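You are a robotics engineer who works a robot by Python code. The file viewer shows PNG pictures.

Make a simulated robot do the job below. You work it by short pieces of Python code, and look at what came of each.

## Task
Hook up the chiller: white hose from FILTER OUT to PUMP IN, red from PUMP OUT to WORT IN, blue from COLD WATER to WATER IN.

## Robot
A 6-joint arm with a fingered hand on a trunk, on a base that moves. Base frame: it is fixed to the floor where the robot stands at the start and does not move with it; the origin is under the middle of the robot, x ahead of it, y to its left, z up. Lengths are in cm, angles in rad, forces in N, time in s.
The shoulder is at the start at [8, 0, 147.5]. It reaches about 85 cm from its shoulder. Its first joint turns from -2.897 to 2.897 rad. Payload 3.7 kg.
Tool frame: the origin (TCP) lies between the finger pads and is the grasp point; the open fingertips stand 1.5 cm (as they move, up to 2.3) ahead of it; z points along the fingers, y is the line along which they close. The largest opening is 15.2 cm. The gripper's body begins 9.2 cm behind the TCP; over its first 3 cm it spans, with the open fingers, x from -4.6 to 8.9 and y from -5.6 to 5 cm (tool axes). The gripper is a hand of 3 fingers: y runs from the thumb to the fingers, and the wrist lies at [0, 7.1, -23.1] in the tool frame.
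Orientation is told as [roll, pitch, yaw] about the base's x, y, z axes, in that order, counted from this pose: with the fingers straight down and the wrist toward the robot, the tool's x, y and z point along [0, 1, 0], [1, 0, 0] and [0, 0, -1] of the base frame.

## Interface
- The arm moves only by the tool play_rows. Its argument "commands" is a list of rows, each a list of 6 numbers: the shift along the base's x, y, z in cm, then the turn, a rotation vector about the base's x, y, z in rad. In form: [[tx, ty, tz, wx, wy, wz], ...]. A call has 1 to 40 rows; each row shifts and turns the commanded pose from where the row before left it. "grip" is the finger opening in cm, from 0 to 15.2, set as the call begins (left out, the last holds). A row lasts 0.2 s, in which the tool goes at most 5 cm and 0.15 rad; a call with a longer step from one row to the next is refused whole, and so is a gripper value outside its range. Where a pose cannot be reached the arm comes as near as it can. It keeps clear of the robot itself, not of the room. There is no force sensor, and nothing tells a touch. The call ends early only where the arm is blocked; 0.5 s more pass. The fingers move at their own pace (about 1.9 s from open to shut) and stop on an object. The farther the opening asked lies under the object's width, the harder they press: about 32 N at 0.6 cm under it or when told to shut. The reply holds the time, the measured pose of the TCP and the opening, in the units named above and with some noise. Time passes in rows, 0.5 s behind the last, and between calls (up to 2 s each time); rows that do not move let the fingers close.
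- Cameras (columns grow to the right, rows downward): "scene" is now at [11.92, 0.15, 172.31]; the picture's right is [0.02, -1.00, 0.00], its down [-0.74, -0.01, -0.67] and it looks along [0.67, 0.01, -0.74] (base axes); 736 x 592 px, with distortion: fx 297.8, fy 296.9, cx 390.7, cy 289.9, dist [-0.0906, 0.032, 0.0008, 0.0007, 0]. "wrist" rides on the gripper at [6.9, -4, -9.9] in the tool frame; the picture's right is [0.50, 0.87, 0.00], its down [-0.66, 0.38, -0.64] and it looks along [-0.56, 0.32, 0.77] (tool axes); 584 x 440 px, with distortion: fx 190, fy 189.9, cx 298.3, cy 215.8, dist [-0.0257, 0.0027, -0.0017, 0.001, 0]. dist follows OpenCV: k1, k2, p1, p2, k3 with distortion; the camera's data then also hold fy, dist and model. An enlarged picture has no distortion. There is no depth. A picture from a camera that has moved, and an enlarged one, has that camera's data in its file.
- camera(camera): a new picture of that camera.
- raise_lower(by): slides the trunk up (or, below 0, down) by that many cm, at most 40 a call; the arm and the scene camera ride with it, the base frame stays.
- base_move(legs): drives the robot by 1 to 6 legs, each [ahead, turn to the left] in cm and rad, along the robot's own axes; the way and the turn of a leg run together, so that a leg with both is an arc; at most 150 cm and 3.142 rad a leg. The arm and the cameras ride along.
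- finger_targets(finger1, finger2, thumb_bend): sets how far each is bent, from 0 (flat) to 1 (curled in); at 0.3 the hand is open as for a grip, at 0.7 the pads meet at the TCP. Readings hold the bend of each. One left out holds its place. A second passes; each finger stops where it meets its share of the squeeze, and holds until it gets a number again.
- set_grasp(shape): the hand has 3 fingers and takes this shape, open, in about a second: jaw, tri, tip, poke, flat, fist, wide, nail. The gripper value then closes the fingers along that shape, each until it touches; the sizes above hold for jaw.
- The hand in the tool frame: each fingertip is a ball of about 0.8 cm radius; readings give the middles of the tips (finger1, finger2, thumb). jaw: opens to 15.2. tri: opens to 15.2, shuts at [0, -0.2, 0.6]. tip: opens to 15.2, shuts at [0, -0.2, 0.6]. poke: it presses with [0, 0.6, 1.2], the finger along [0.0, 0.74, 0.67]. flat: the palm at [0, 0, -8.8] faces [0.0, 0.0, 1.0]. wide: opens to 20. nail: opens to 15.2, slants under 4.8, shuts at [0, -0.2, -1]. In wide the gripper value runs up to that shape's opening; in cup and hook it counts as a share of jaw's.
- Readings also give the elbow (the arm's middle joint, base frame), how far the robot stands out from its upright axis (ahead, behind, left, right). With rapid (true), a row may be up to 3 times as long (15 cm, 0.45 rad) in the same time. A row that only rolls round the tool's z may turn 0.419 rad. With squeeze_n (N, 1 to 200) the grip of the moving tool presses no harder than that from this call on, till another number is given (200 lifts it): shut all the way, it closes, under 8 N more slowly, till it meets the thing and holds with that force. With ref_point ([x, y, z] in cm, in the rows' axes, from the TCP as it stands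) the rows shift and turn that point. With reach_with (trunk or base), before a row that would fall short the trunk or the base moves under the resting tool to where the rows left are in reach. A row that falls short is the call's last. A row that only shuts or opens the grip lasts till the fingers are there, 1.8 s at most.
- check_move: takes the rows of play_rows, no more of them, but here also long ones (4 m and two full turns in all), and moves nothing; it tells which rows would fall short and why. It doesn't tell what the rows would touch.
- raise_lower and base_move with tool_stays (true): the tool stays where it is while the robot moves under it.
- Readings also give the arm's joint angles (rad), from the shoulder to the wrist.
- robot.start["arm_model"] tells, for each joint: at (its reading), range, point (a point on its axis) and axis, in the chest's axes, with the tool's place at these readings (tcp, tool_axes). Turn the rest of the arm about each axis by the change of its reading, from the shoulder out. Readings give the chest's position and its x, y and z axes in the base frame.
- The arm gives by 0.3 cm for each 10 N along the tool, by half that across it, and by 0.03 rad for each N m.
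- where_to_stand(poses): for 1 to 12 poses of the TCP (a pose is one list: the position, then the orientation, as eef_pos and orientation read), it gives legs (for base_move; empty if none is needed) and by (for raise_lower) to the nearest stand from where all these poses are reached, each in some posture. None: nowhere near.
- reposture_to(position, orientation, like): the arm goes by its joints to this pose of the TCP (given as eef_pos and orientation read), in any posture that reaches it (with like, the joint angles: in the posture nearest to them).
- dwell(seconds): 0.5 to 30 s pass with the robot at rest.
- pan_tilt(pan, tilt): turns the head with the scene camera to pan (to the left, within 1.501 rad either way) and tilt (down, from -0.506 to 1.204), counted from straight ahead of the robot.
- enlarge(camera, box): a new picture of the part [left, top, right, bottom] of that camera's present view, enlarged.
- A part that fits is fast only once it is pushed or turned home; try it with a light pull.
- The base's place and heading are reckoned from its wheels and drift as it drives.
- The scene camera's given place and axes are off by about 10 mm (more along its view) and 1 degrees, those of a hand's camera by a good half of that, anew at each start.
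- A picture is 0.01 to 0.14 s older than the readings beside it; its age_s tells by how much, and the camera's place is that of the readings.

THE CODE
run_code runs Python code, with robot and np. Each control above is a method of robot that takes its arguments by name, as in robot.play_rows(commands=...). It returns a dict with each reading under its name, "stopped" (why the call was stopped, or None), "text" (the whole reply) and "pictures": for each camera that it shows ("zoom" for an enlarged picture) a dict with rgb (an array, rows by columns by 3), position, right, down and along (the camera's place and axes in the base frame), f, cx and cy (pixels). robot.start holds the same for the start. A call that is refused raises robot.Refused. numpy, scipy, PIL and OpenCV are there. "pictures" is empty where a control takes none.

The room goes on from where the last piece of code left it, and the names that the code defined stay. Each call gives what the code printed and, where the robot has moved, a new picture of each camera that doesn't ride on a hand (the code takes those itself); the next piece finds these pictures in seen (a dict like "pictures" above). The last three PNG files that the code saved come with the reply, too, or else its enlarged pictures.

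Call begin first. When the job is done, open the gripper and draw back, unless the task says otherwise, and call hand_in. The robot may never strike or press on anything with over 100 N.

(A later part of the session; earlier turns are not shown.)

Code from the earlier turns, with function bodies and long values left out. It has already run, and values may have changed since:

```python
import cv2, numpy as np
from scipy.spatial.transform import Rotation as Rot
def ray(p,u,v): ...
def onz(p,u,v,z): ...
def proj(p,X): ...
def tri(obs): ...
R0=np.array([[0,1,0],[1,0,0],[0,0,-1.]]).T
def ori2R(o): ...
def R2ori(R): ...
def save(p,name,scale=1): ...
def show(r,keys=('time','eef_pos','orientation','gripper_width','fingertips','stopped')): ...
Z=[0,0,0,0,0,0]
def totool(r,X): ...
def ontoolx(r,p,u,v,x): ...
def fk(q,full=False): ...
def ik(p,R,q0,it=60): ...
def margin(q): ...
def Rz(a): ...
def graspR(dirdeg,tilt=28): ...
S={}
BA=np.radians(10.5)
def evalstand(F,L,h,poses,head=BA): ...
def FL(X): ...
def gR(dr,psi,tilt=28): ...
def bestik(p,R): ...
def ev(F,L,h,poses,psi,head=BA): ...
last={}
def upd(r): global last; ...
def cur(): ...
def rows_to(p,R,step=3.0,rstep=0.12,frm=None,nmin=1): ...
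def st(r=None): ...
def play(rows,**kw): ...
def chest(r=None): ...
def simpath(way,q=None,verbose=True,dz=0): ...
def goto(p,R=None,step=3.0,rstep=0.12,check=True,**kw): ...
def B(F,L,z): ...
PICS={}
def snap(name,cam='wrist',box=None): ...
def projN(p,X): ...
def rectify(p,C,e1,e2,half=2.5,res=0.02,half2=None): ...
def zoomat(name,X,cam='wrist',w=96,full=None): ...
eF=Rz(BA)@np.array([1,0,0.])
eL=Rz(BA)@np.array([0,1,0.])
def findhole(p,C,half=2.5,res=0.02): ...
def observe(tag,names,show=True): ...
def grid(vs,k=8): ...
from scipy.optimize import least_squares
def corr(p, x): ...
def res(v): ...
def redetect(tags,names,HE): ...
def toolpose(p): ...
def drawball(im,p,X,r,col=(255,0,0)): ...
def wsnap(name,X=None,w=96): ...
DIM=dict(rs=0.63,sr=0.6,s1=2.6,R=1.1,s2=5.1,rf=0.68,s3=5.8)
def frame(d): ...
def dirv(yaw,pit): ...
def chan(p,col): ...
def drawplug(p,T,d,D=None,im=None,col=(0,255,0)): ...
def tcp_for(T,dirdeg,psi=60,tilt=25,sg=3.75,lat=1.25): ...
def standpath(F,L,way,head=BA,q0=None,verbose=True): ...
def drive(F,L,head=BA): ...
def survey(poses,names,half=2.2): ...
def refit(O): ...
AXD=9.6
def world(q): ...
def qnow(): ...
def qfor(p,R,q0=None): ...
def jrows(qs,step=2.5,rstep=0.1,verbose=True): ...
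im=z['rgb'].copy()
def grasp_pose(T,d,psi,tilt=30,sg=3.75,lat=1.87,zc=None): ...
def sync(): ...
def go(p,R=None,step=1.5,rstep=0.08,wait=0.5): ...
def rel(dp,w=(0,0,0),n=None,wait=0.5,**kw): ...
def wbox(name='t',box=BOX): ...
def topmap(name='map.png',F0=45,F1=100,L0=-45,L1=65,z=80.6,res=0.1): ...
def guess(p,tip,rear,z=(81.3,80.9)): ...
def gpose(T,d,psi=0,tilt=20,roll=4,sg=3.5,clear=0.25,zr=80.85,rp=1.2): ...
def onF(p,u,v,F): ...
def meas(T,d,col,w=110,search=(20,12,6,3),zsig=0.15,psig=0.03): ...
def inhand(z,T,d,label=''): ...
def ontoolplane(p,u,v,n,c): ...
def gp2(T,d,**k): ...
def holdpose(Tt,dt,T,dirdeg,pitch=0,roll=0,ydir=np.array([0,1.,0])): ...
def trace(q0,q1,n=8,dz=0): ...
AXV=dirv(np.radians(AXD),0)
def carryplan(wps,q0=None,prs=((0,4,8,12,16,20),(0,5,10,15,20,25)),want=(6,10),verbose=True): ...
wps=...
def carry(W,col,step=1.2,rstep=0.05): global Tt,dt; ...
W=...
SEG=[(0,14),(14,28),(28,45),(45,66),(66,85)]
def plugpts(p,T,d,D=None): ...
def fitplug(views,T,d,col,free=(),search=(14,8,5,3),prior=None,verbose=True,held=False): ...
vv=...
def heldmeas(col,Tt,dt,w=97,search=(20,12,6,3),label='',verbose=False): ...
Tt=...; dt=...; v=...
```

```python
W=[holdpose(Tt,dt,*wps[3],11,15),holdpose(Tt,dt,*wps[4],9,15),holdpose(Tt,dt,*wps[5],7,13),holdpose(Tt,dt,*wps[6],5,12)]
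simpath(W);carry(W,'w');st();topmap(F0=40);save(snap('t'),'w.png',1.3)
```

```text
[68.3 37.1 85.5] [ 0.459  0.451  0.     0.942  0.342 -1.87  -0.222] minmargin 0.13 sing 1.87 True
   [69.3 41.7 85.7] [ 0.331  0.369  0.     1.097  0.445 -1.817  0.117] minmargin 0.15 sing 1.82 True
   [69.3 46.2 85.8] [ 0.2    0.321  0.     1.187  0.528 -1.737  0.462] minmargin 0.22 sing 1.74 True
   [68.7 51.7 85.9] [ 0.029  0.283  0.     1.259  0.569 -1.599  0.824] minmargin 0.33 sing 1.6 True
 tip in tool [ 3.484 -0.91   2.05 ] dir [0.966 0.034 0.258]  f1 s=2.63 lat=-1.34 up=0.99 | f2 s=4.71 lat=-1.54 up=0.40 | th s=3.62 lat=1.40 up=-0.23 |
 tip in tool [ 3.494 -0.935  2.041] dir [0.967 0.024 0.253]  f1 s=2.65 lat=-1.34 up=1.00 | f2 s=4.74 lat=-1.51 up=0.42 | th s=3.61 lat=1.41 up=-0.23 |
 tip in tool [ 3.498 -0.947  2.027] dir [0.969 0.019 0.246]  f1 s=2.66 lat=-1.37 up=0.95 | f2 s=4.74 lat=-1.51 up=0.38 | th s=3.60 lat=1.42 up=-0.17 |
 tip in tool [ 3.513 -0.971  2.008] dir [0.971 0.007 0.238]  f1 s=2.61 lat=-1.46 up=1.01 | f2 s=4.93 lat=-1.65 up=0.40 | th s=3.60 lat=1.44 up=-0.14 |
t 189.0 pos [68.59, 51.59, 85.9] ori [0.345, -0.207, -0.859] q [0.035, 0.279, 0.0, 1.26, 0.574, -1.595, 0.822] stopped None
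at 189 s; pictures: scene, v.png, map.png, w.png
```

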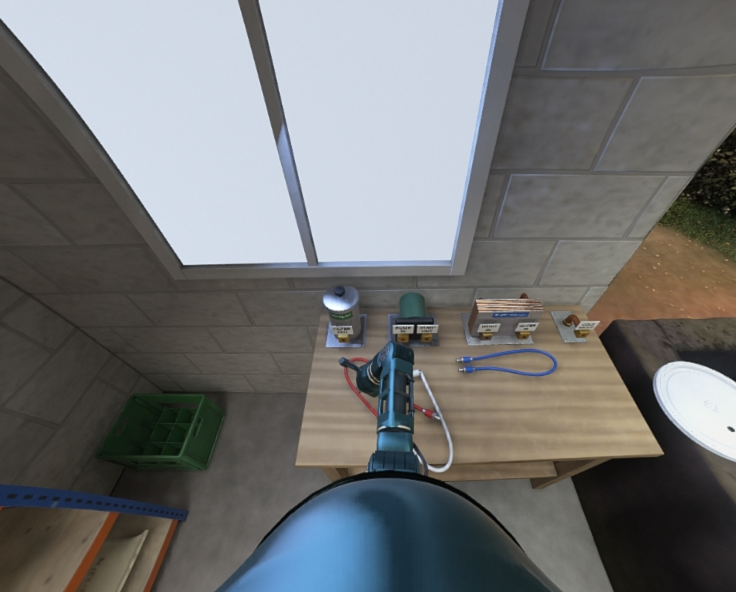

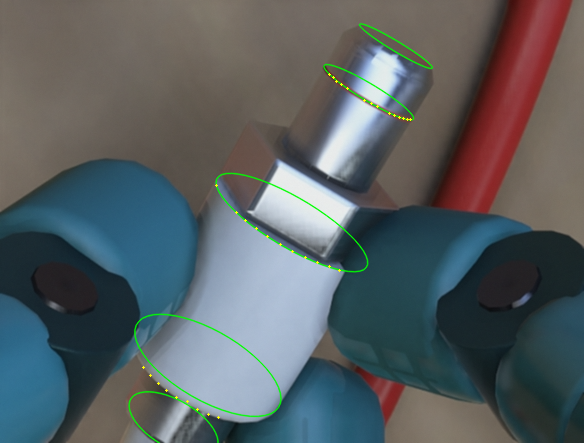

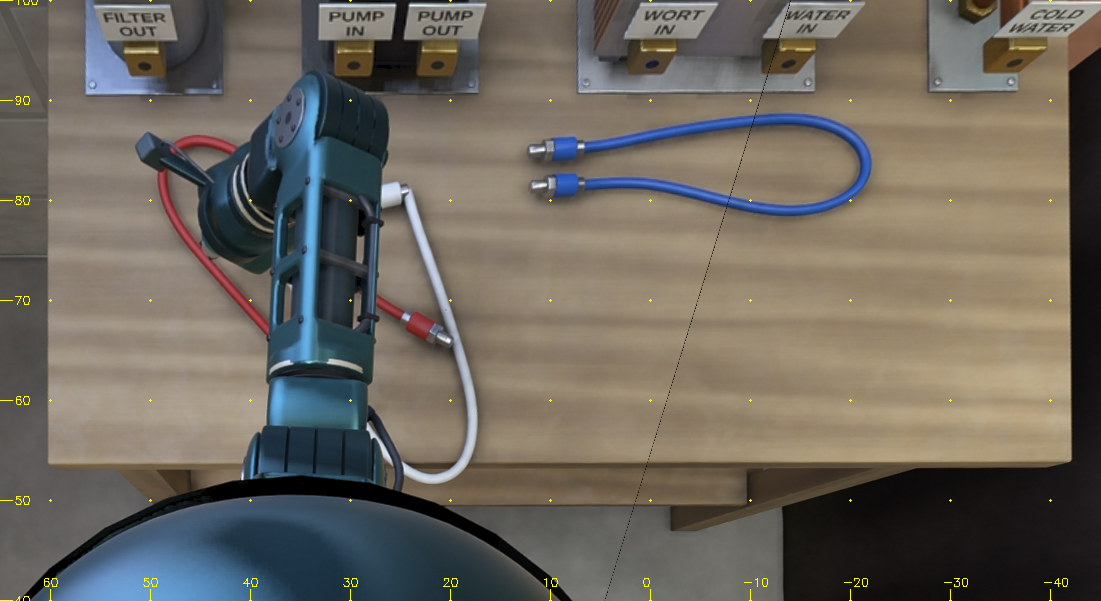

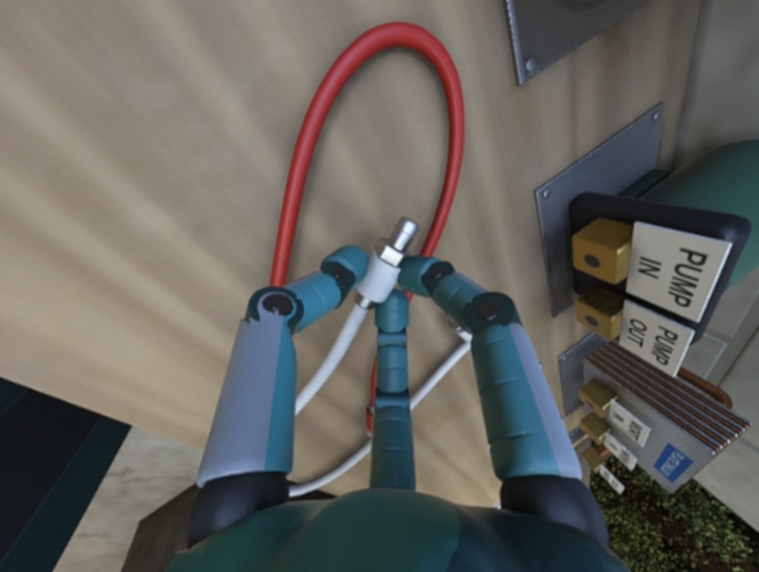

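```python
W=[holdpose(Tt,dt,B(82,45,85.3),28,3,14),holdpose(Tt,dt,B(84.5,48,85.3),17,1,16),holdpose(Tt,dt,S['FO']-5*AXV,AXD,0,18)]
simpath(W);carry(W,'w')
upd(robot.raise_lower(by=-8,tool_stays=True));upd(robot.dwell(seconds=0.5));st()
Tt,dt,z,v=heldmeas('w',Tt,dt,search=(10,6,3,3),verbose=True)
topmap(F0=40);save(snap('t'),'w.png',1.3);save(v,'v.png')
```

```text
[69.3 56.7 86.4] [-0.154  0.323  0.     1.232  0.505 -1.417  1.216] minmargin 0.47 sing 1.42 True
   [70.8 60.8 86.6] [-0.281  0.447  0.     1.047  0.416 -1.25   1.499] minmargin 0.67 sing 1.25 True
   [72.4 62.9 86.6] [-0.338  0.581  0.     0.816  0.348 -1.112  1.66 ] minmargin 0.78 sing 1.11 True
 tip in tool [ 3.638 -1.224  1.958] dir [ 0.97  -0.124  0.208]  f1 s=2.74 lat=-1.37 up=1.00 | f2 s=5.25 lat=-1.31 up=0.27 | th s=3.63 lat=1.37 up=-0.03 |
plug moved in the hand
t 193.5 pos [69.27, 56.7, 86.59] ori [0.295, -0.242, -1.079] q [-0.152, 0.328, 0.0, 1.536, 0.506, -1.693, 1.356] stopped None
tip [81.963 45.358 85.455] yaw 36.17 pitch 2.91 res 0.04 n 38 sd [0.006 0.027 0.046 0.005 0.008] {}
 tip in tool [ 3.642 -1.22   1.964] dir [ 0.971 -0.124  0.206]  f1 s=2.75 lat=-1.36 up=1.01 | f2 s=5.26 lat=-1.30 up=0.29 | th s=3.63 lat=1.38 up=-0.01 |
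at 194 s; pictures: scene, map.png, w.png, v.png
```

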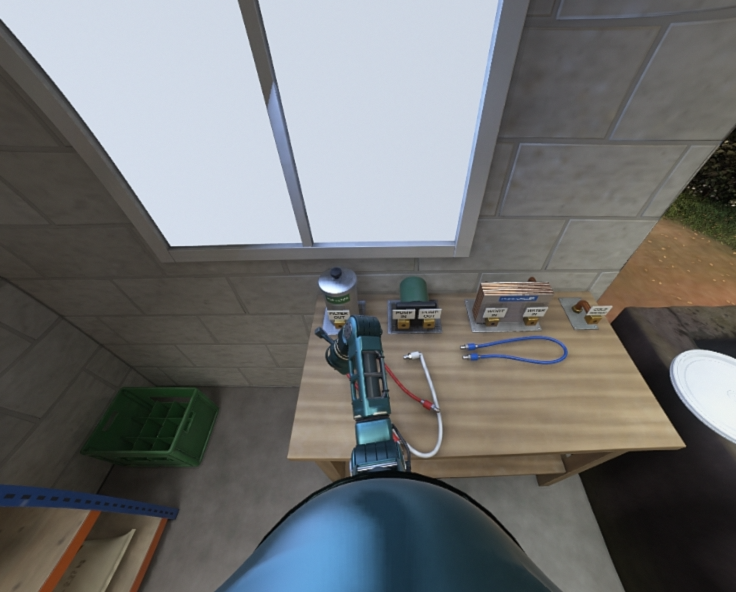

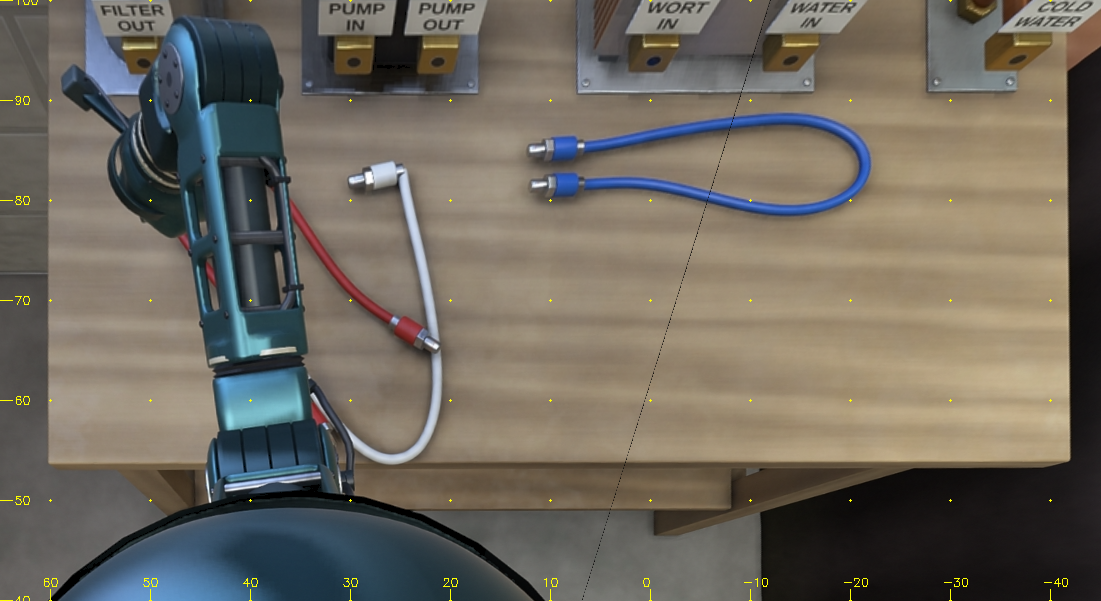

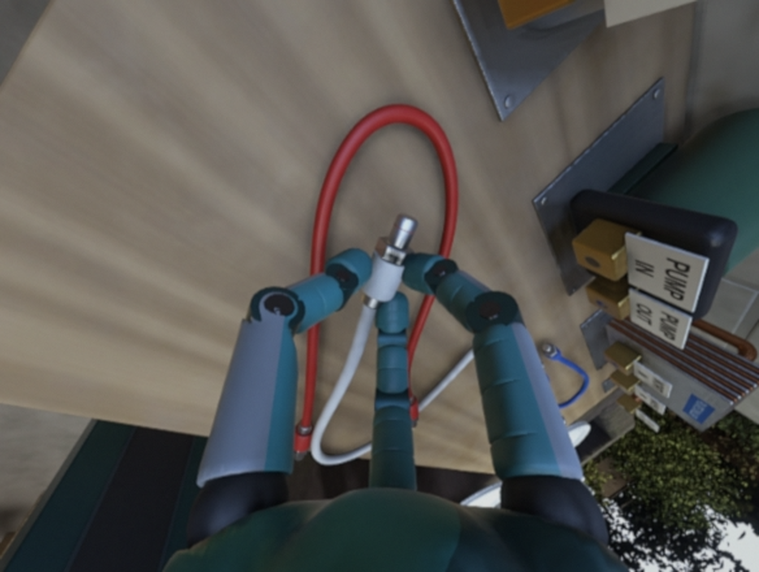

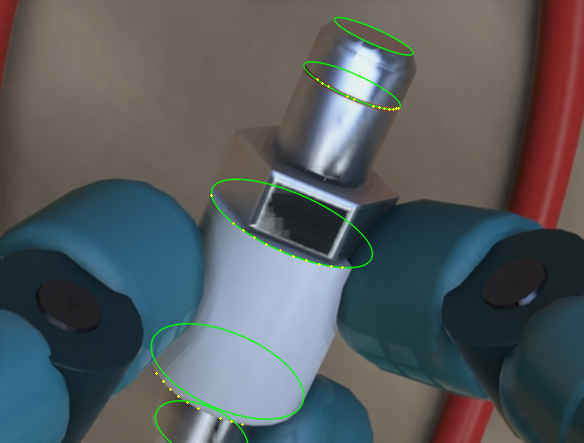

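```python
f=wsnap('f')
def wristmap(f,C,half=14,half2=None,z=80.5,res=0.05):
    C=np.array([C[0],C[1],z]);im=np.ascontiguousarray(rectify(f,C,-eL,-eF,half,res,half2 or half));c=FL(C);h2=half2 or half
    for F in range(int(np.ceil((c[0]-h2)/5)*5),int(c[0]+h2)+1,5):
        for L in range(int(np.ceil((c[1]-half)/5)*5),int(c[1]+half)+1,5):
            x,y=int((c[1]+half-L)/res),int((c[0]+h2-F)/res);cv2.circle(im,(x,y),2,(255,255,0),-1);cv2.putText(im,'%d,%d'%(F,L),(x+3,y-3),0,0.33,(255,255,0),1)
    return im
save(wristmap(f,B(72,40,0),18,20),'w.png')
```

```text
at 194 s; pictures: w.png
```

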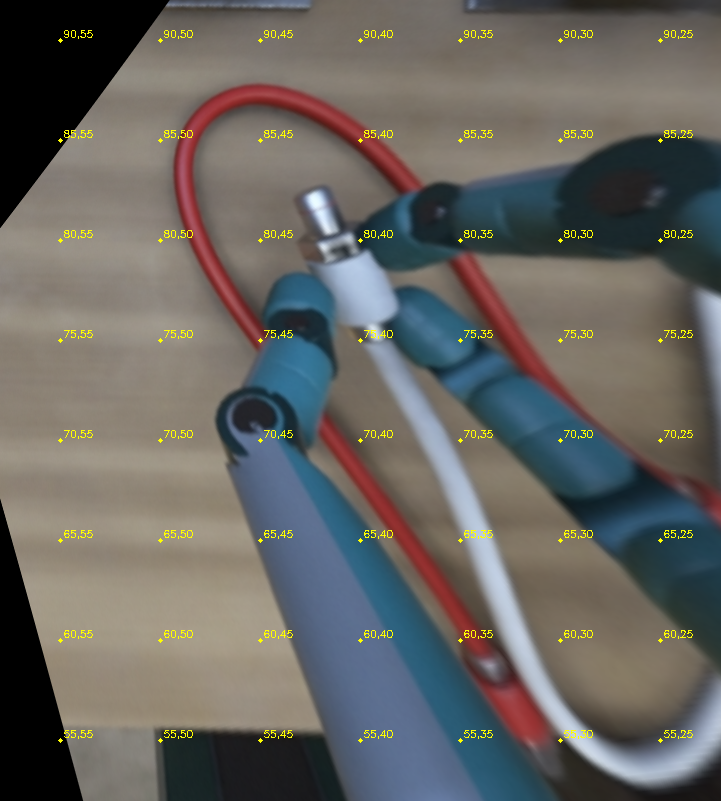

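```python
W=[holdpose(Tt,dt,B(82.5,43.8,83),40,7,5)]
simpath(W);carry(W,'w')
p,R=holdpose(Tt,dt,B(82.5,43.8,81.75),40,8,4)
for f in last['fingertips']: print(FL(p+R@np.array(f)))
go(p,R,step=0.4)
Tt,dt,z,v1=heldmeas('w',Tt,dt,search=(10,6,3,3),verbose=True)
upd(robot.finger_targets(thumb_bend=0.53));upd(robot.dwell(seconds=0.5))
i1=wbox()['rgb']
rel([0,0,4]);i2=snap('t')['rgb']
save(np.hstack([v1[:440],i1[:440],i2]),'w.png');st()
```

```text
[70.3 54.9 83.7] [ 0.007  0.357  0.     1.355  0.704 -1.683  1.111] minmargin 0.32 sing 1.68 True
 tip in tool [ 3.628 -1.196  2.036] dir [ 0.968 -0.118  0.223]  f1 s=2.75 lat=-1.50 up=0.80 | f2 s=5.25 lat=-1.34 up=0.05 | th s=3.65 lat=1.37 up=0.22 |
[80.783 41.091 82.14 ]
[78.633 40.074 81.052]
[78.656 43.192 81.481]
at [79.128 41.117 82.301] err [ 0.001 -0.046 -0.082] [-0.098 -0.003  0.254] None
tip [82.5   43.764 81.635] yaw 40.16 pitch 7.39 res 0.06 n 48 sd [0.006 0.015 0.039 0.004 0.006] {}
 tip in tool [ 3.624 -1.189  2.066] dir [ 0.965 -0.117  0.233]  f1 s=2.75 lat=-1.51 up=0.78 | f2 s=5.25 lat=-1.34 up=0.01 | th s=3.65 lat=1.37 up=0.23 |
t 200.3 pos [70.4, 54.82, 86.32] ori [0.376, -0.055, -0.998] q [0.028, 0.346, 0.0, 1.45, 0.742, -1.747, 1.129] stopped None
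at 200 s; pictures: scene, v.png, w.png
```

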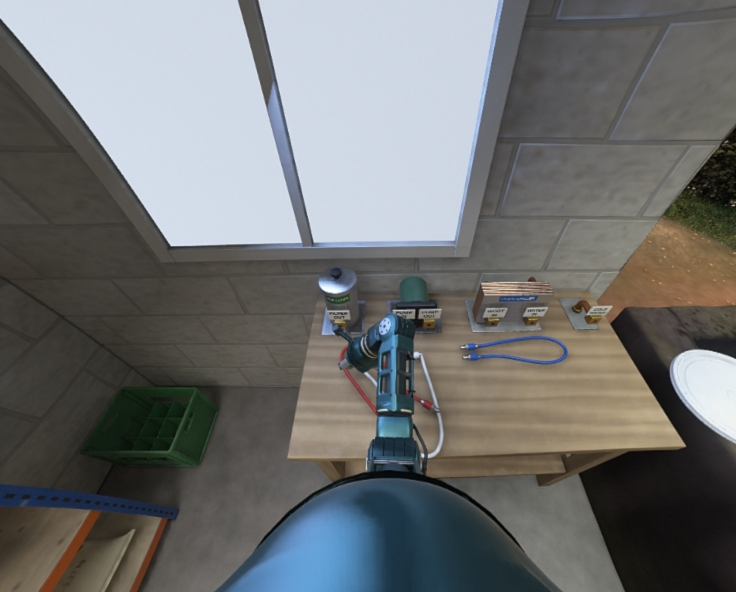

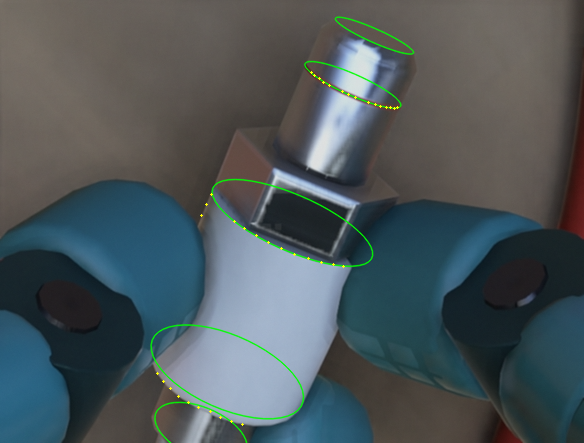

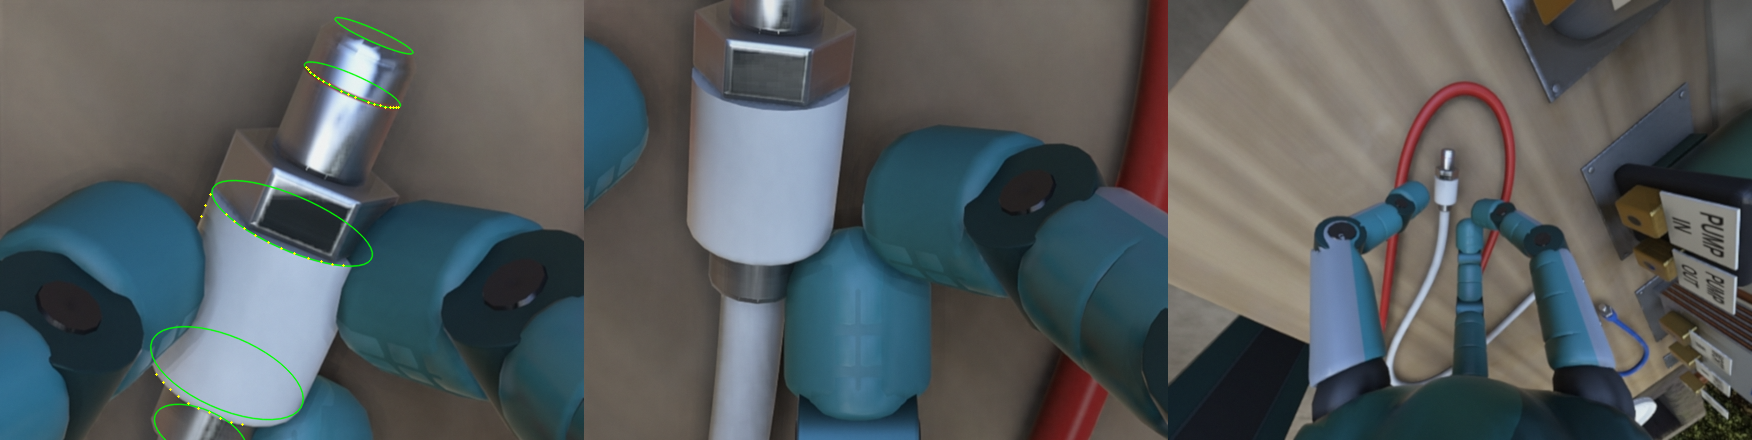

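```python
upd(robot.raise_lower(by=8));
goto(B(68,36,99),gR(10.5,0,35));st()
def shiftbase(F,L,head=BA,back=None):
    a,d,t1,t2=drive(F,L,head)
    wr=lambda t:(t+np.pi)%(2*np.pi)-np.pi
    if back or (back is None and t1<0): t1,d,t2=wr(t1+np.pi),-d,wr(t2-np.pi)
    print('legs',t1,d,t2)
    r=upd(robot.base_move(legs=[[0,float(t1)],[float(d),0],[0,float(t2)]]));st();print(r['robot x, y, heading'],FL(r['chest position']))
    if r['stopped']: print(r['text'])
shiftbase(23.5,-10)
topmap(F0=45)
```

```text
t 204.0 pos [60.15, 47.69, 99.06] ori [0.613, 0.001, -1.384] q [0.234, -0.169, 0.0, 2.171, 0.829, -1.599, 1.279] stopped None
legs 1.5820938421056665 -44.79873037580068 -1.5498342706462624
t 214.3 pos [67.72, 6.34, 99.0] ori [0.611, 0.004, -1.318] q [0.234, -0.171, 0.0, 2.169, 0.831, -1.599, 1.278] stopped None
[26.14, -5.1, 0.219] [ 24.584  -9.865 144.5  ]
at 214 s; pictures: scene, map.png
```

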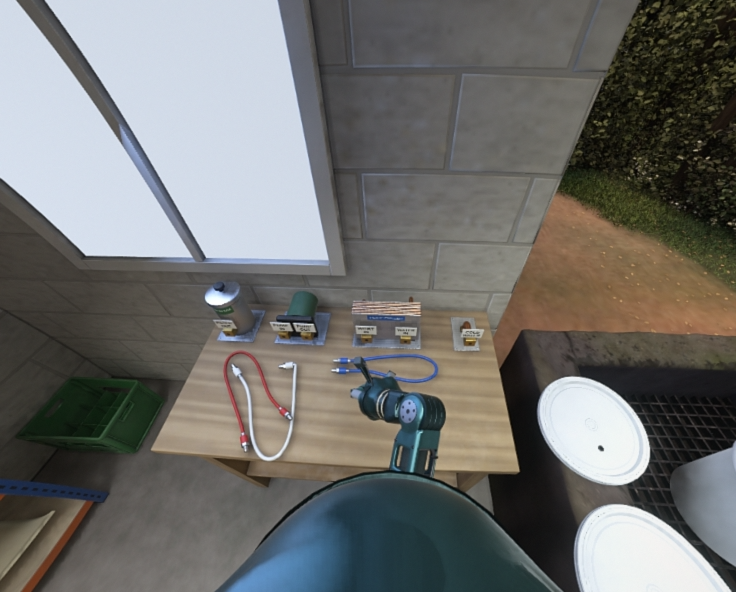

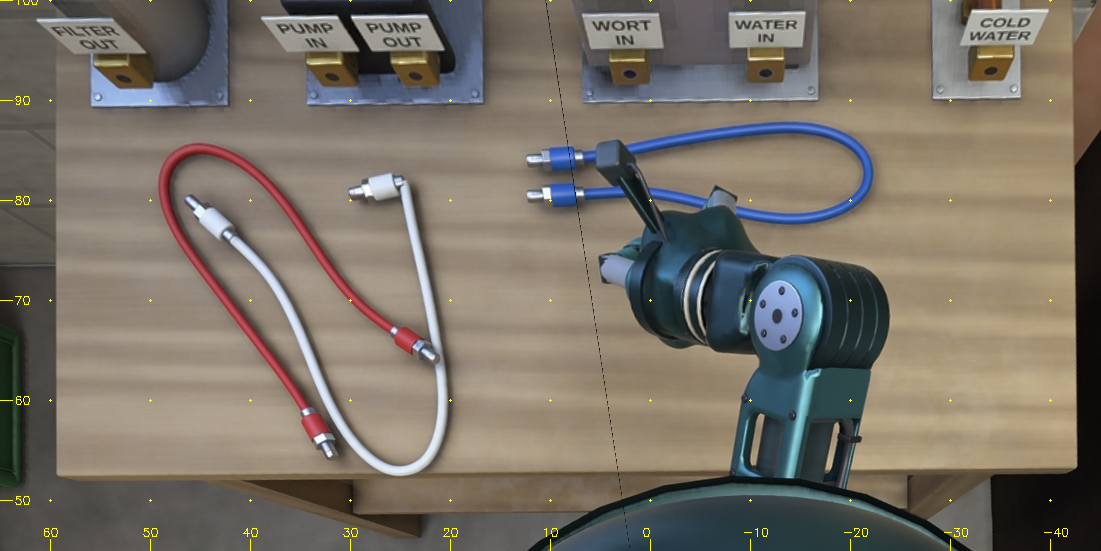

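```python
S['WA']=S['WO']+B(-0.2,-12.8,0);S['CW']=S['WO']+B(-0.55,-33.5,0)
goto(B(75,-2,95),gR(10.5,10,42))
upd(robot.raise_lower(by=-7,tool_stays=True));st()
upd(robot.finger_targets(finger1=0.6,finger2=0.6,thumb_bend=0.6))
poses=[(B(78,-4,92),gR(10.5,20,45)),(B(78,-16,93),gR(10.5,20,45)),(B(78,-28,92),gR(0,20,45)),(B(76,-34,95),gR(0,10,45))]
simpath(poses)
O=survey(poses,['PO','WO','WA','CW'],half=3)
for n in O:
    if len(O[n])>1: X,e=tri(O[n]);print(n,FL(X),e,FL(S[n]))
```

```text
t 218.0 pos [74.12, 11.82, 95.16] ori [0.728, -0.119, -1.256] q [0.01, -0.002, 0.0, 2.08, 0.672, -1.492, 1.307] stopped None
   [77.4 10.3 92. ] [ 0.072  0.051  0.     1.898  0.668 -1.49   1.024] minmargin 0.51 sing 1.49 True
   [79.6 -1.5 93. ] [ 0.438  0.133  0.     1.834  0.798 -1.731  0.784] minmargin 0.28 sing 1.54 True
   [ 81.8 -13.3  92. ] [ 0.678  0.235  0.     1.655  0.804 -1.715  0.691] minmargin 0.27 sing 1.72 True
   [ 80.9 -19.6  95. ] [ 0.849  0.304  0.     1.636  0.934 -1.795  0.774] minmargin 0.21 sing 1.75 True
0 WO [-0.     0.319 -0.281] 0.712 0.002
0 WA [ 0.    -0.037 -0.202] 0.735 0.006
1 WA [ 0.     0.138 -0.12 ] 0.727 0.005
2 CW [ 0.    -0.569  0.19 ] 0.719 0.009
3 CW [ 0.    -0.619 -0.072] 0.725 0.005
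WA [ 90.383 -12.076  85.445] [0.03, 0.03] [ 90.565 -12.248  85.389]
CW [ 90.123 -33.495  85.577] [0.08, 0.08] [ 90.215 -32.948  85.389]
at 225 s; pictures: scene, h.png
```

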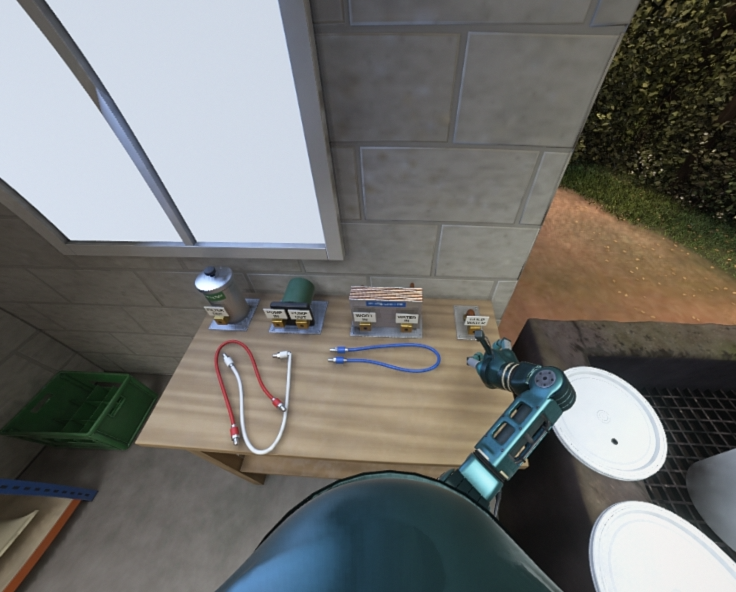

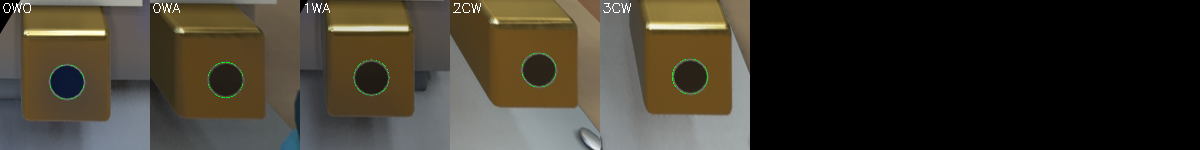

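```python
for n in ('WA','CW'): S[n]=tri(O[n])[0]
S['WA'][2]=85.35;S['CW'][2]=85.35
goto(B(76,-22,92),gR(0,10,35));upd(robot.dwell(seconds=0.5))
f=wsnap('f');save(wristmap(f,B(82,-18,0),12,10,z=80.4,res=0.03),'w.png')
def yawR(yawb,lean=0):
    "fingers down, tool y at bench yaw; lean>0 tilts the hand back toward the robot"
    return Rot.from_rotvec(-eL*np.radians(lean)).as_matrix()@Rz(BA+np.radians(yawb))@R0
c,Rc=chest()
for yb in (90,150,-150):
    for ln in (0,10):
        q=bestik(Rc.T@(B(83,-22.5,80)-c),Rc.T@yawR(yb,ln));q2=bestik(Rc.T@(B(58,-28,83)-c),Rc.T@yawR(yb,ln));print(yb,ln,q,q2)
```

```text
90 0 None [ 0.454 -0.052  0.     1.863 -0.63  -1.499 -2.045]
90 10 [ 0.161  0.59   0.     0.791 -0.725 -1.212 -1.427] [ 0.521 -0.158  0.     1.955 -0.549 -1.331 -1.988]
150 0 [ 0.245  0.514  0.     0.944 -0.28  -0.804 -2.7  ] [ 0.69  -0.153  0.     1.964  0.093 -1.119  3.001]
150 10 [ 0.264  0.375  0.     1.124 -0.258 -0.673 -2.682] [ 0.801 -0.244  0.     1.99   0.301 -0.942  2.859]
-150 0 [ 0.391  0.608  0.     0.771  0.633 -0.99   2.013] [ 0.883 -0.012  0.     1.82   0.683 -1.626  1.875]
-150 10 [ 0.422  0.458  0.     0.986  0.756 -0.941  1.898] [ 0.992 -0.086  0.     1.845  0.836 -1.566  1.711]
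at 227 s; pictures: scene, w.png
```

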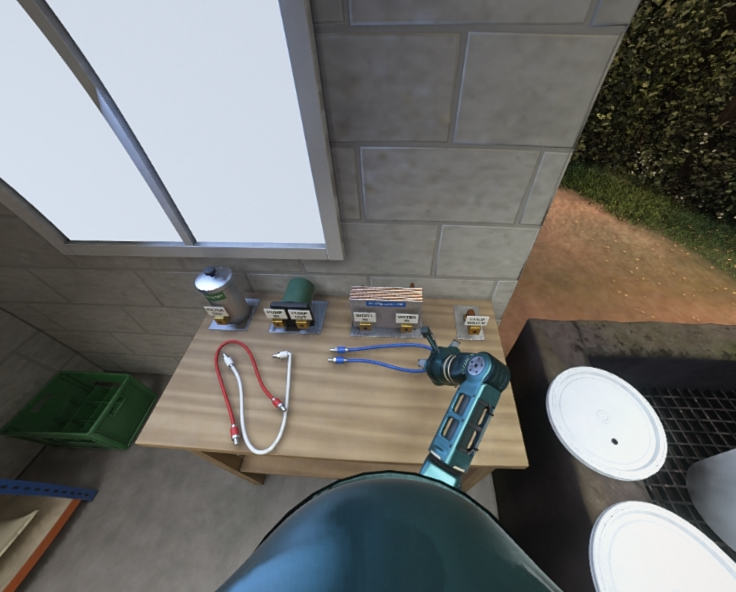

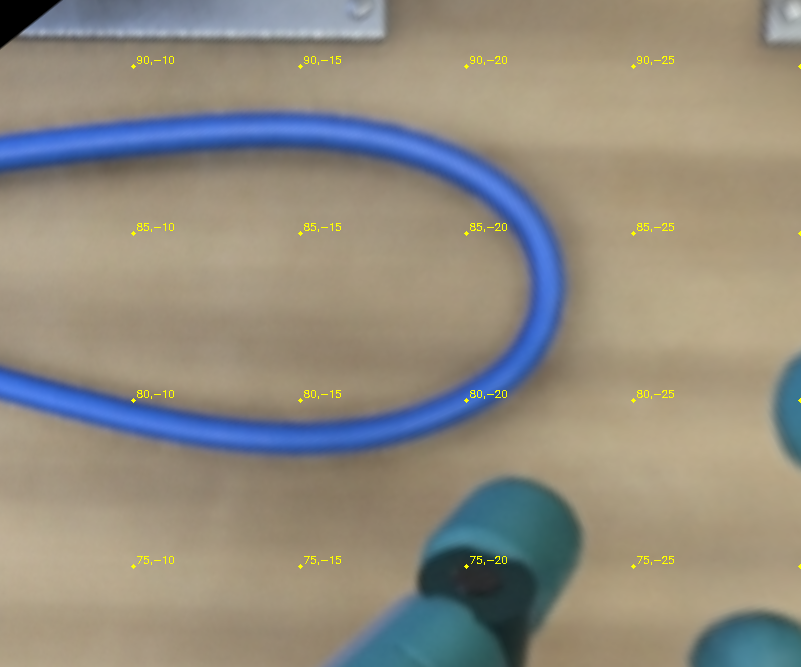

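```python
upd(robot.set_grasp(shape='nail'));play([Z]*3,grip=2.7);print(last['fingertips'],last['bend'])
HP=B(82.0,-22.15,80.4);Rh=yawR(-115,0)
ph=HP+Rh@np.array([0,0.3,0]);ph[2]=83.5
print(qfor(np.r_[ph[:2],79.7],Rh))
simpath([(B(78,-23,88),yawR(-110,12)),(ph,Rh)])
goto(B(78,-23,88),yawR(-110,12));go(ph,Rh);st()
def tipsmap(C,half=6,z=80.4,res=0.02,w=160):
    f=wsnap('f',np.array([C[0],C[1],z]),w);im=wristmap(f,C,half,z=z,res=res);c=FL(C);tp,R=f['tool']
    for t in last['fingertips']:
        P=FL(tp+R@np.array(t));cv2.circle(im,(int((c[1]+half-P[1])/res),int((c[0]+half-P[0])/res)),int(0.85/res),(255,0,255),1)
    return im,f
im,f=tipsmap(HP);save(np.hstack([im,cv2.resize(f['rgb'],(792,601))]),'w.png')
```

```text
[[1.81, 0.95, -1.07], [-1.81, 1.03, -0.95], [-0.04, -2.11, -0.99]] [0.7, 0.7, 0.55]
Traceback (most recent call last):
  File "code63", line 5, in <module>
    print(qfor(np.r_[ph[:2],79.7],Rh))
          ~~~~^^^^^^^^^^^^^^^^^^^^^^^
  File "code29", line 8, in qfor
    assert ok and margin(q)>0.02,(q,ok,margin(q));return q
           ^^^^^^^^^^^^^^^^^^^^^
AssertionError: (array([ 0.429,  0.977,  0.   , -0.026,  0.801, -1.079,  1.177]), False, np.float64(-0.06084041516530525))
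at 231 s; pictures: scene
```

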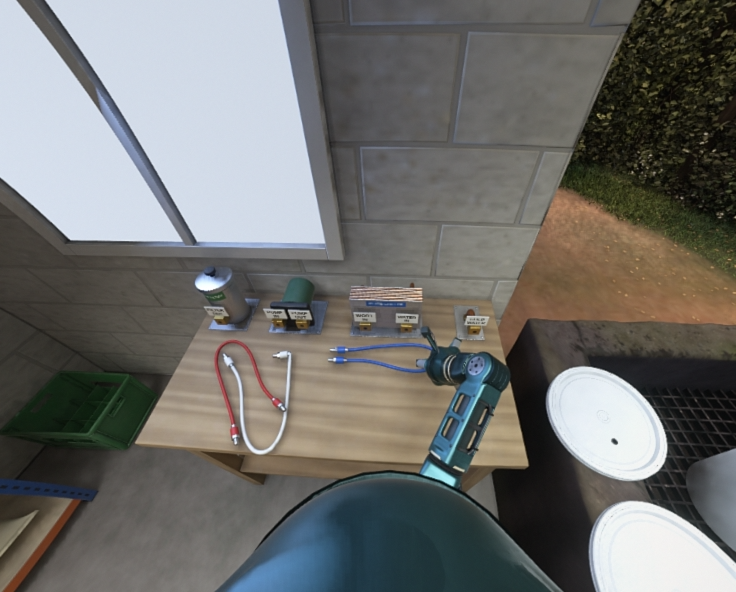

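```python
goto(B(78,-23,88),yawR(-110,20))
upd(robot.raise_lower(by=-6,tool_stays=True));st()
print(qfor(np.r_[ph[:2],79.7],Rh))
simpath([(ph,Rh)])
go(ph,Rh);st()
def tipsmap(C,half=6,z=80.4,res=0.02,w=160):
    f=wsnap('f',np.array([C[0],C[1],z]),w);im=wristmap(f,C,half,z=z,res=res);c=FL(C);tp,R=f['tool']
    for t in last['fingertips']:
        P=FL(tp+R@np.array(t));cv2.circle(im,(int((c[1]+half-P[1])/res),int((c[0]+half-P[0])/res)),int(0.85/res),(255,0,255),1)
    return im,f
im,f=tipsmap(HP);save(np.hstack([im,cv2.resize(f['rgb'],(792,601))]),'w.png')
```

```text
t 234.1 pos [80.95, -8.45, 87.84] ori [0.33, 0.12, -1.717] q [0.555, 0.365, 0.0, 1.641, 0.881, -1.745, 1.56] stopped None
[ 0.429  0.677  0.     0.861  0.698 -1.518  1.583]
   [84.6 -7.1 83.5] [ 0.429  0.662  0.     1.034  0.699 -1.639  1.684] minmargin 0.27 sing 1.64 True
at [ 82.01  -22.42   83.587] err [0.137 0.002 0.087] [ 0.105 -0.016  0.372] None
t 236.2 pos [84.85, -7.19, 83.46] ori [0.002, 0.003, -1.82] q [0.429, 0.668, 0.0, 1.021, 0.702, -1.635, 1.676] stopped None
at 236 s; pictures: scene, w.png
```

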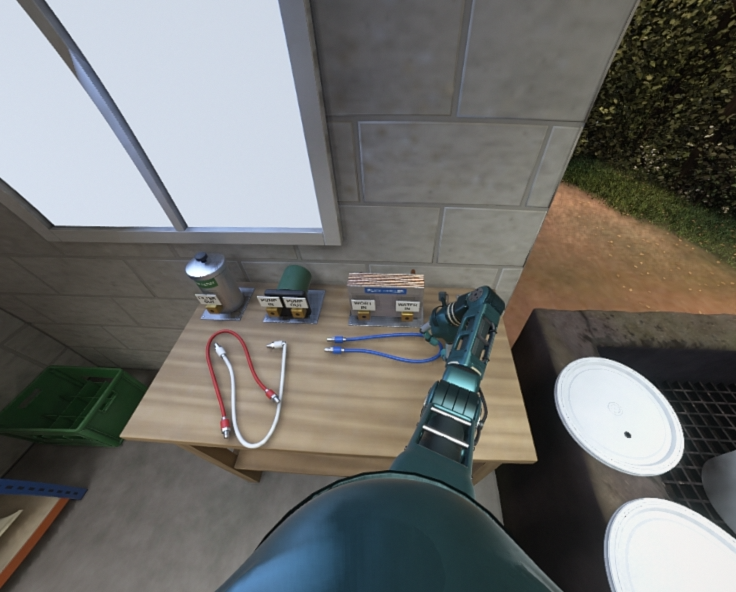

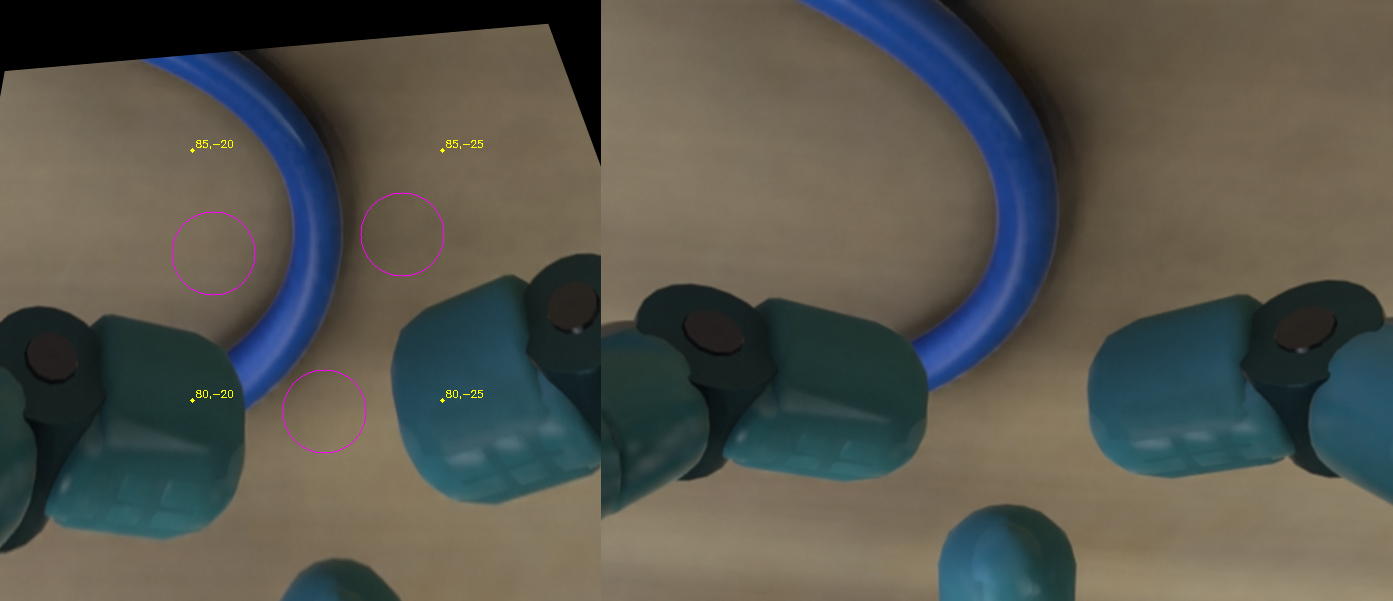

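```python
rel(B(-0.1,-0.12,0)+[0,0,-3.0]);print(last['eef_pos'],sync()[0],last['fingertips'])
for i in range(4):
    rel([0,0,-0.3]);print(last['eef_pos'],sync()[0],last['fingertips'])
    if i==1: i1=wbox()['rgb']
save(np.hstack([i1,wbox()['rgb']]),'w.png',1.2)
```

```text
[84.59, -7.17, 80.5] [84.608 -7.123 80.553] [[1.91, 1.07, -1.02], [-1.95, 1.13, -1.0], [0.01, -2.2, -1.01]]
[84.75, -7.24, 80.24] [84.617 -7.234 80.298] [[1.91, 1.07, -1.02], [-1.95, 1.13, -1.0], [0.01, -2.2, -1.01]]
[84.66, -7.18, 79.96] [84.502 -7.171 79.976] [[1.91, 1.07, -1.02], [-1.95, 1.13, -1.0], [0.01, -2.2, -1.01]]
[84.69, -7.13, 79.82] [84.525 -7.181 79.74 ] [[1.78, 1.18, -0.99], [-1.95, 1.13, -1.0], [0.01, -2.2, -1.01]]
[84.69, -7.12, 79.82] [84.535 -7.174 79.743] [[1.88, 1.12, -1.1], [-1.95, 1.13, -1.0], [0.01, -2.1, -1.02]]
at 242 s; pictures: scene, w.png
```

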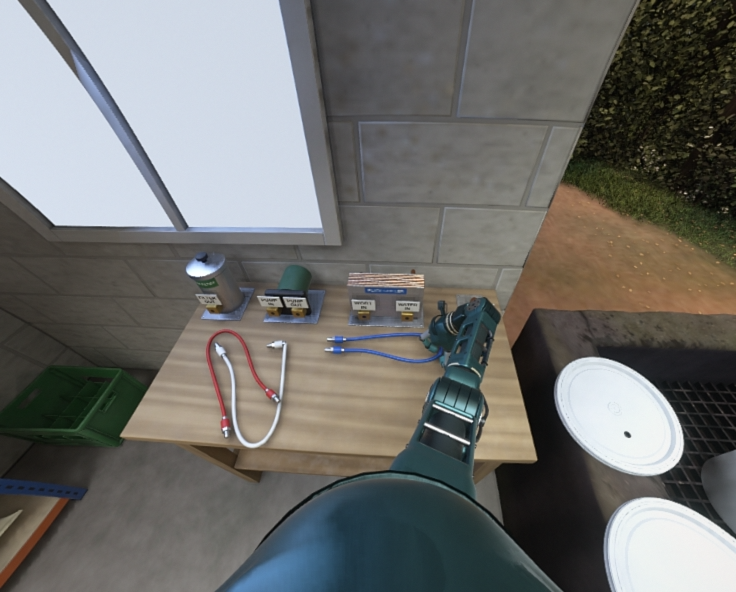

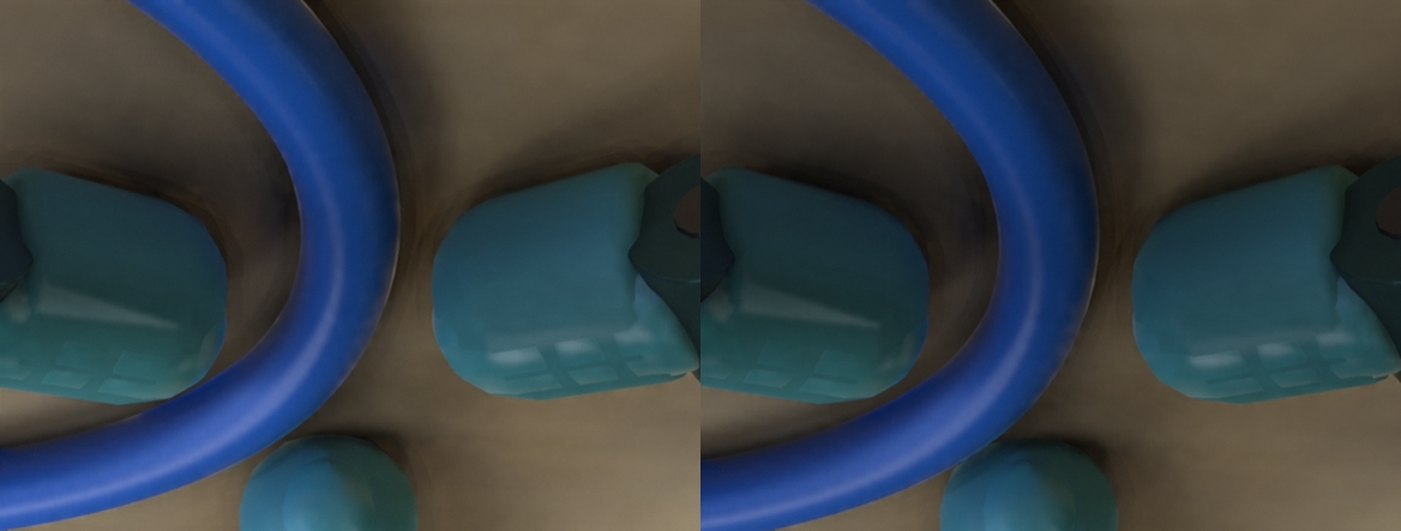

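```python
rel([0,0,0.3])
play([Z]*2,grip=0,squeeze_n=10);upd(robot.dwell(seconds=1));print(last['gripper_width'],last['fingertips'],last['eef_pos']);i1=wbox()['rgb']
rel([0,0,2]);print(last['gripper_width'],last['fingertips']);i2=wbox()['rgb']
rel([0,0,4]);print(last['gripper_width'],last['fingertips']);i3=wbox()['rgb']
save(np.hstack([i1,i2,i3]),'w.png')
```

```text
0.97 [[1.3, 0.66, -0.89], [-1.27, 0.71, -0.91], [-0.04, -1.34, -0.94]] [84.73, -7.2, 79.94]
0.9 [[1.3, 0.66, -0.89], [-1.27, 0.71, -0.91], [-0.04, -1.34, -0.94]]
0.9 [[1.3, 0.66, -0.89], [-1.27, 0.71, -0.91], [-0.04, -1.34, -0.94]]
at 249 s; pictures: scene, w.png
```

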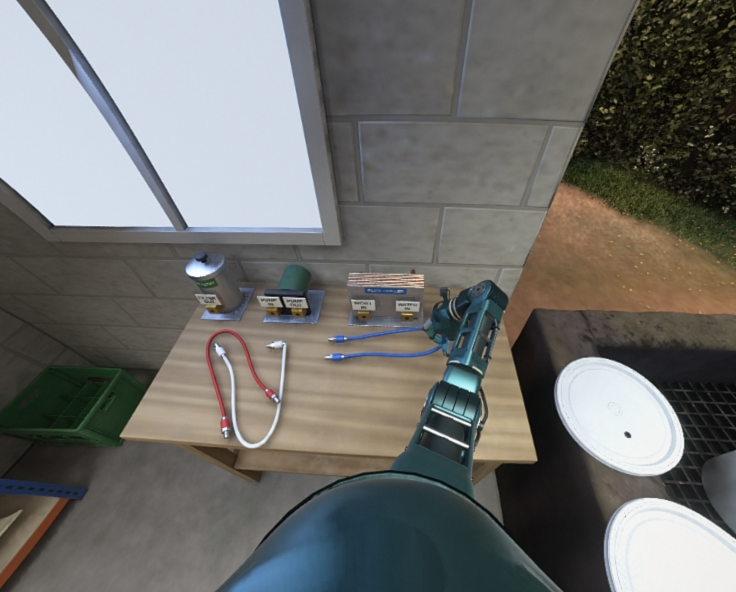

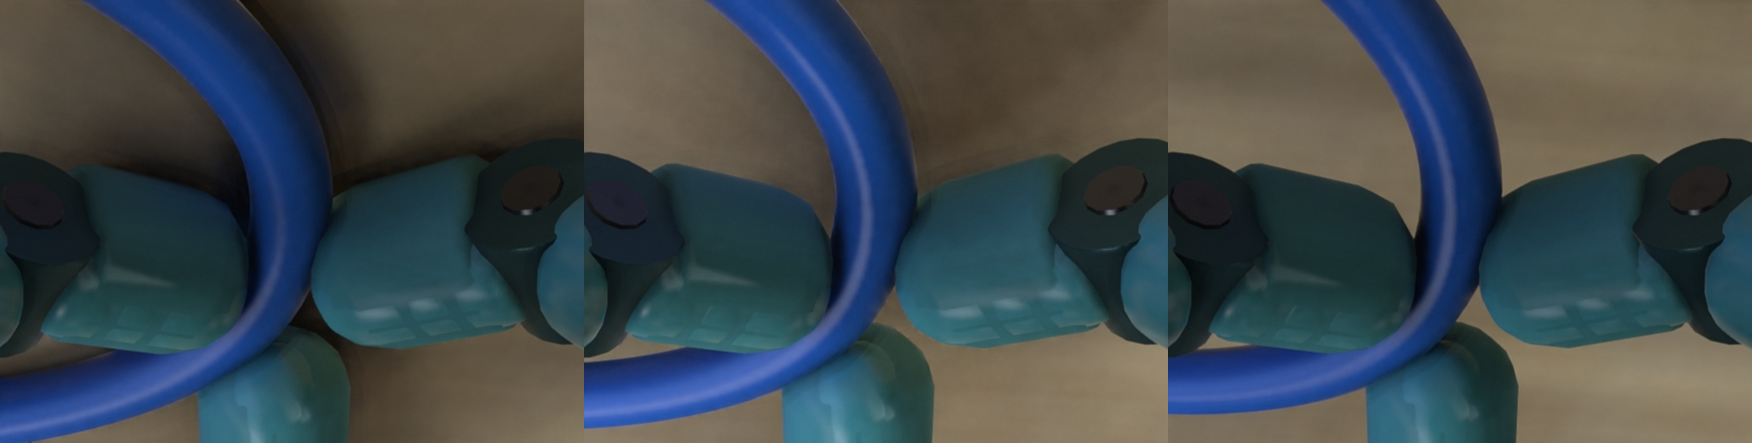

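```python
way=[(B(79,-29,85),yawR(-125)),(B(72,-34,85),yawR(-145)),(B(64,-35,85),yawR(-165)),(B(57,-33,85),yawR(-185))]
simpath(way)
goto(*way[0],step=1.5,rstep=0.06);goto(*way[1],step=1.5,rstep=0.06)
upd(robot.raise_lower(by=8,tool_stays=True));st()
simpath(way[2:]);print(last['gripper_width']);topmap(F0=45)
```

```text
[ 83.  -14.1  85. ] [ 0.574  0.631  0.     1.148  0.701 -1.683  1.761] minmargin 0.31 sing 1.68 True
   [ 77.  -20.3  85. ] [ 0.74   0.459  0.     1.457  0.675 -1.676  1.985] minmargin 0.32 sing 1.68 True
   [ 69.3 -22.8  85. ] [ 0.874  0.249  0.     1.792  0.612 -1.657  2.218] minmargin 0.33 sing 1.66 True
   [ 62.1 -22.1  85. ] [ 0.957  0.028  0.     2.085  0.496 -1.596  2.455] minmargin 0.37 sing 1.6 True
t 254.0 pos [77.23, -20.29, 85.2] ori [-0.001, 0.003, -2.348] q [0.735, 0.447, 0.0, 1.189, 0.677, -1.456, 1.815] stopped None
   [ 69.3 -22.8  85. ] [ 0.872  0.203  0.     1.562  0.616 -1.431  2.062] minmargin 0.55 sing 1.43 True
   [ 62.1 -22.1  85. ] [ 0.955 -0.032  0.     1.854  0.51  -1.34   2.316] minmargin 0.6 sing 1.34 True
0.9
at 254 s; pictures: scene, map.png
```

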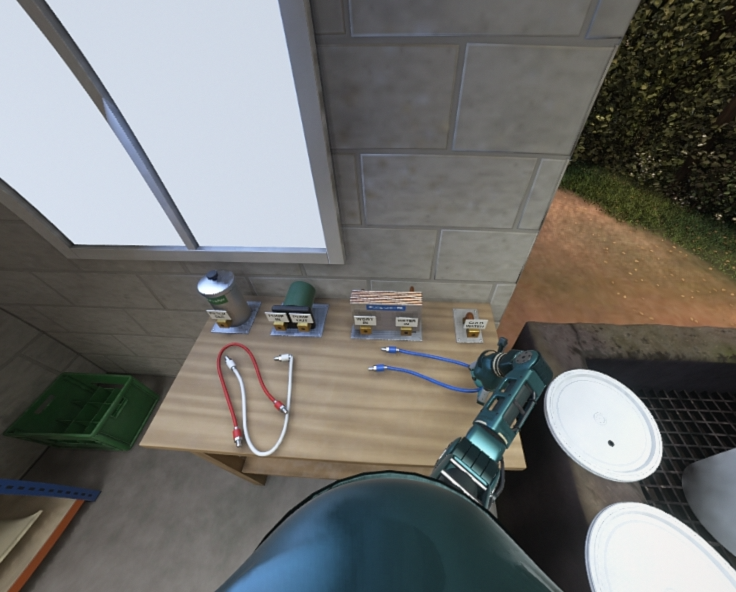

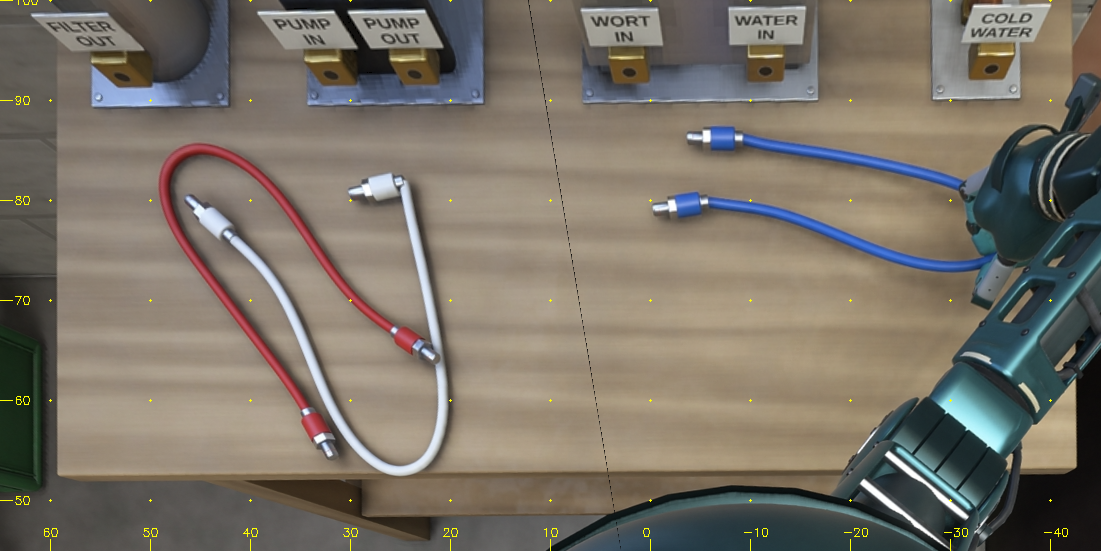

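```python
way=[(B(64,-35,85),yawR(-170)),(B(57,-33,85),yawR(-195)),(B(53,-29,85),yawR(-210))]
simpath(way)
for w in way[:2]: goto(*w,step=1.5,rstep=0.06)
st();print(last['gripper_width']);topmap(F0=45);save(snap('t'),'w.png',1.3)
```

```text
[ 69.3 -22.8  85. ] [ 0.863  0.187  0.     1.584  0.584 -1.383  2.144] minmargin 0.56 sing 1.38 True
   [ 62.1 -22.1  85. ] [ 0.922 -0.056  0.     1.88   0.407 -1.252  2.504] minmargin 0.5 sing 1.25 True
   [ 57.4 -18.9  85. ] [ 0.872 -0.246  0.     2.058  0.219 -1.147  2.808] minmargin 0.19 sing 1.15 True
t 257.9 pos [62.0, -22.04, 85.01] ori [0.001, 0.001, 3.064] q [0.925, -0.054, 0.0, 1.876, 0.407, -1.25, 2.499] stopped None
0.9
at 258 s; pictures: scene, map.png, w.png
```

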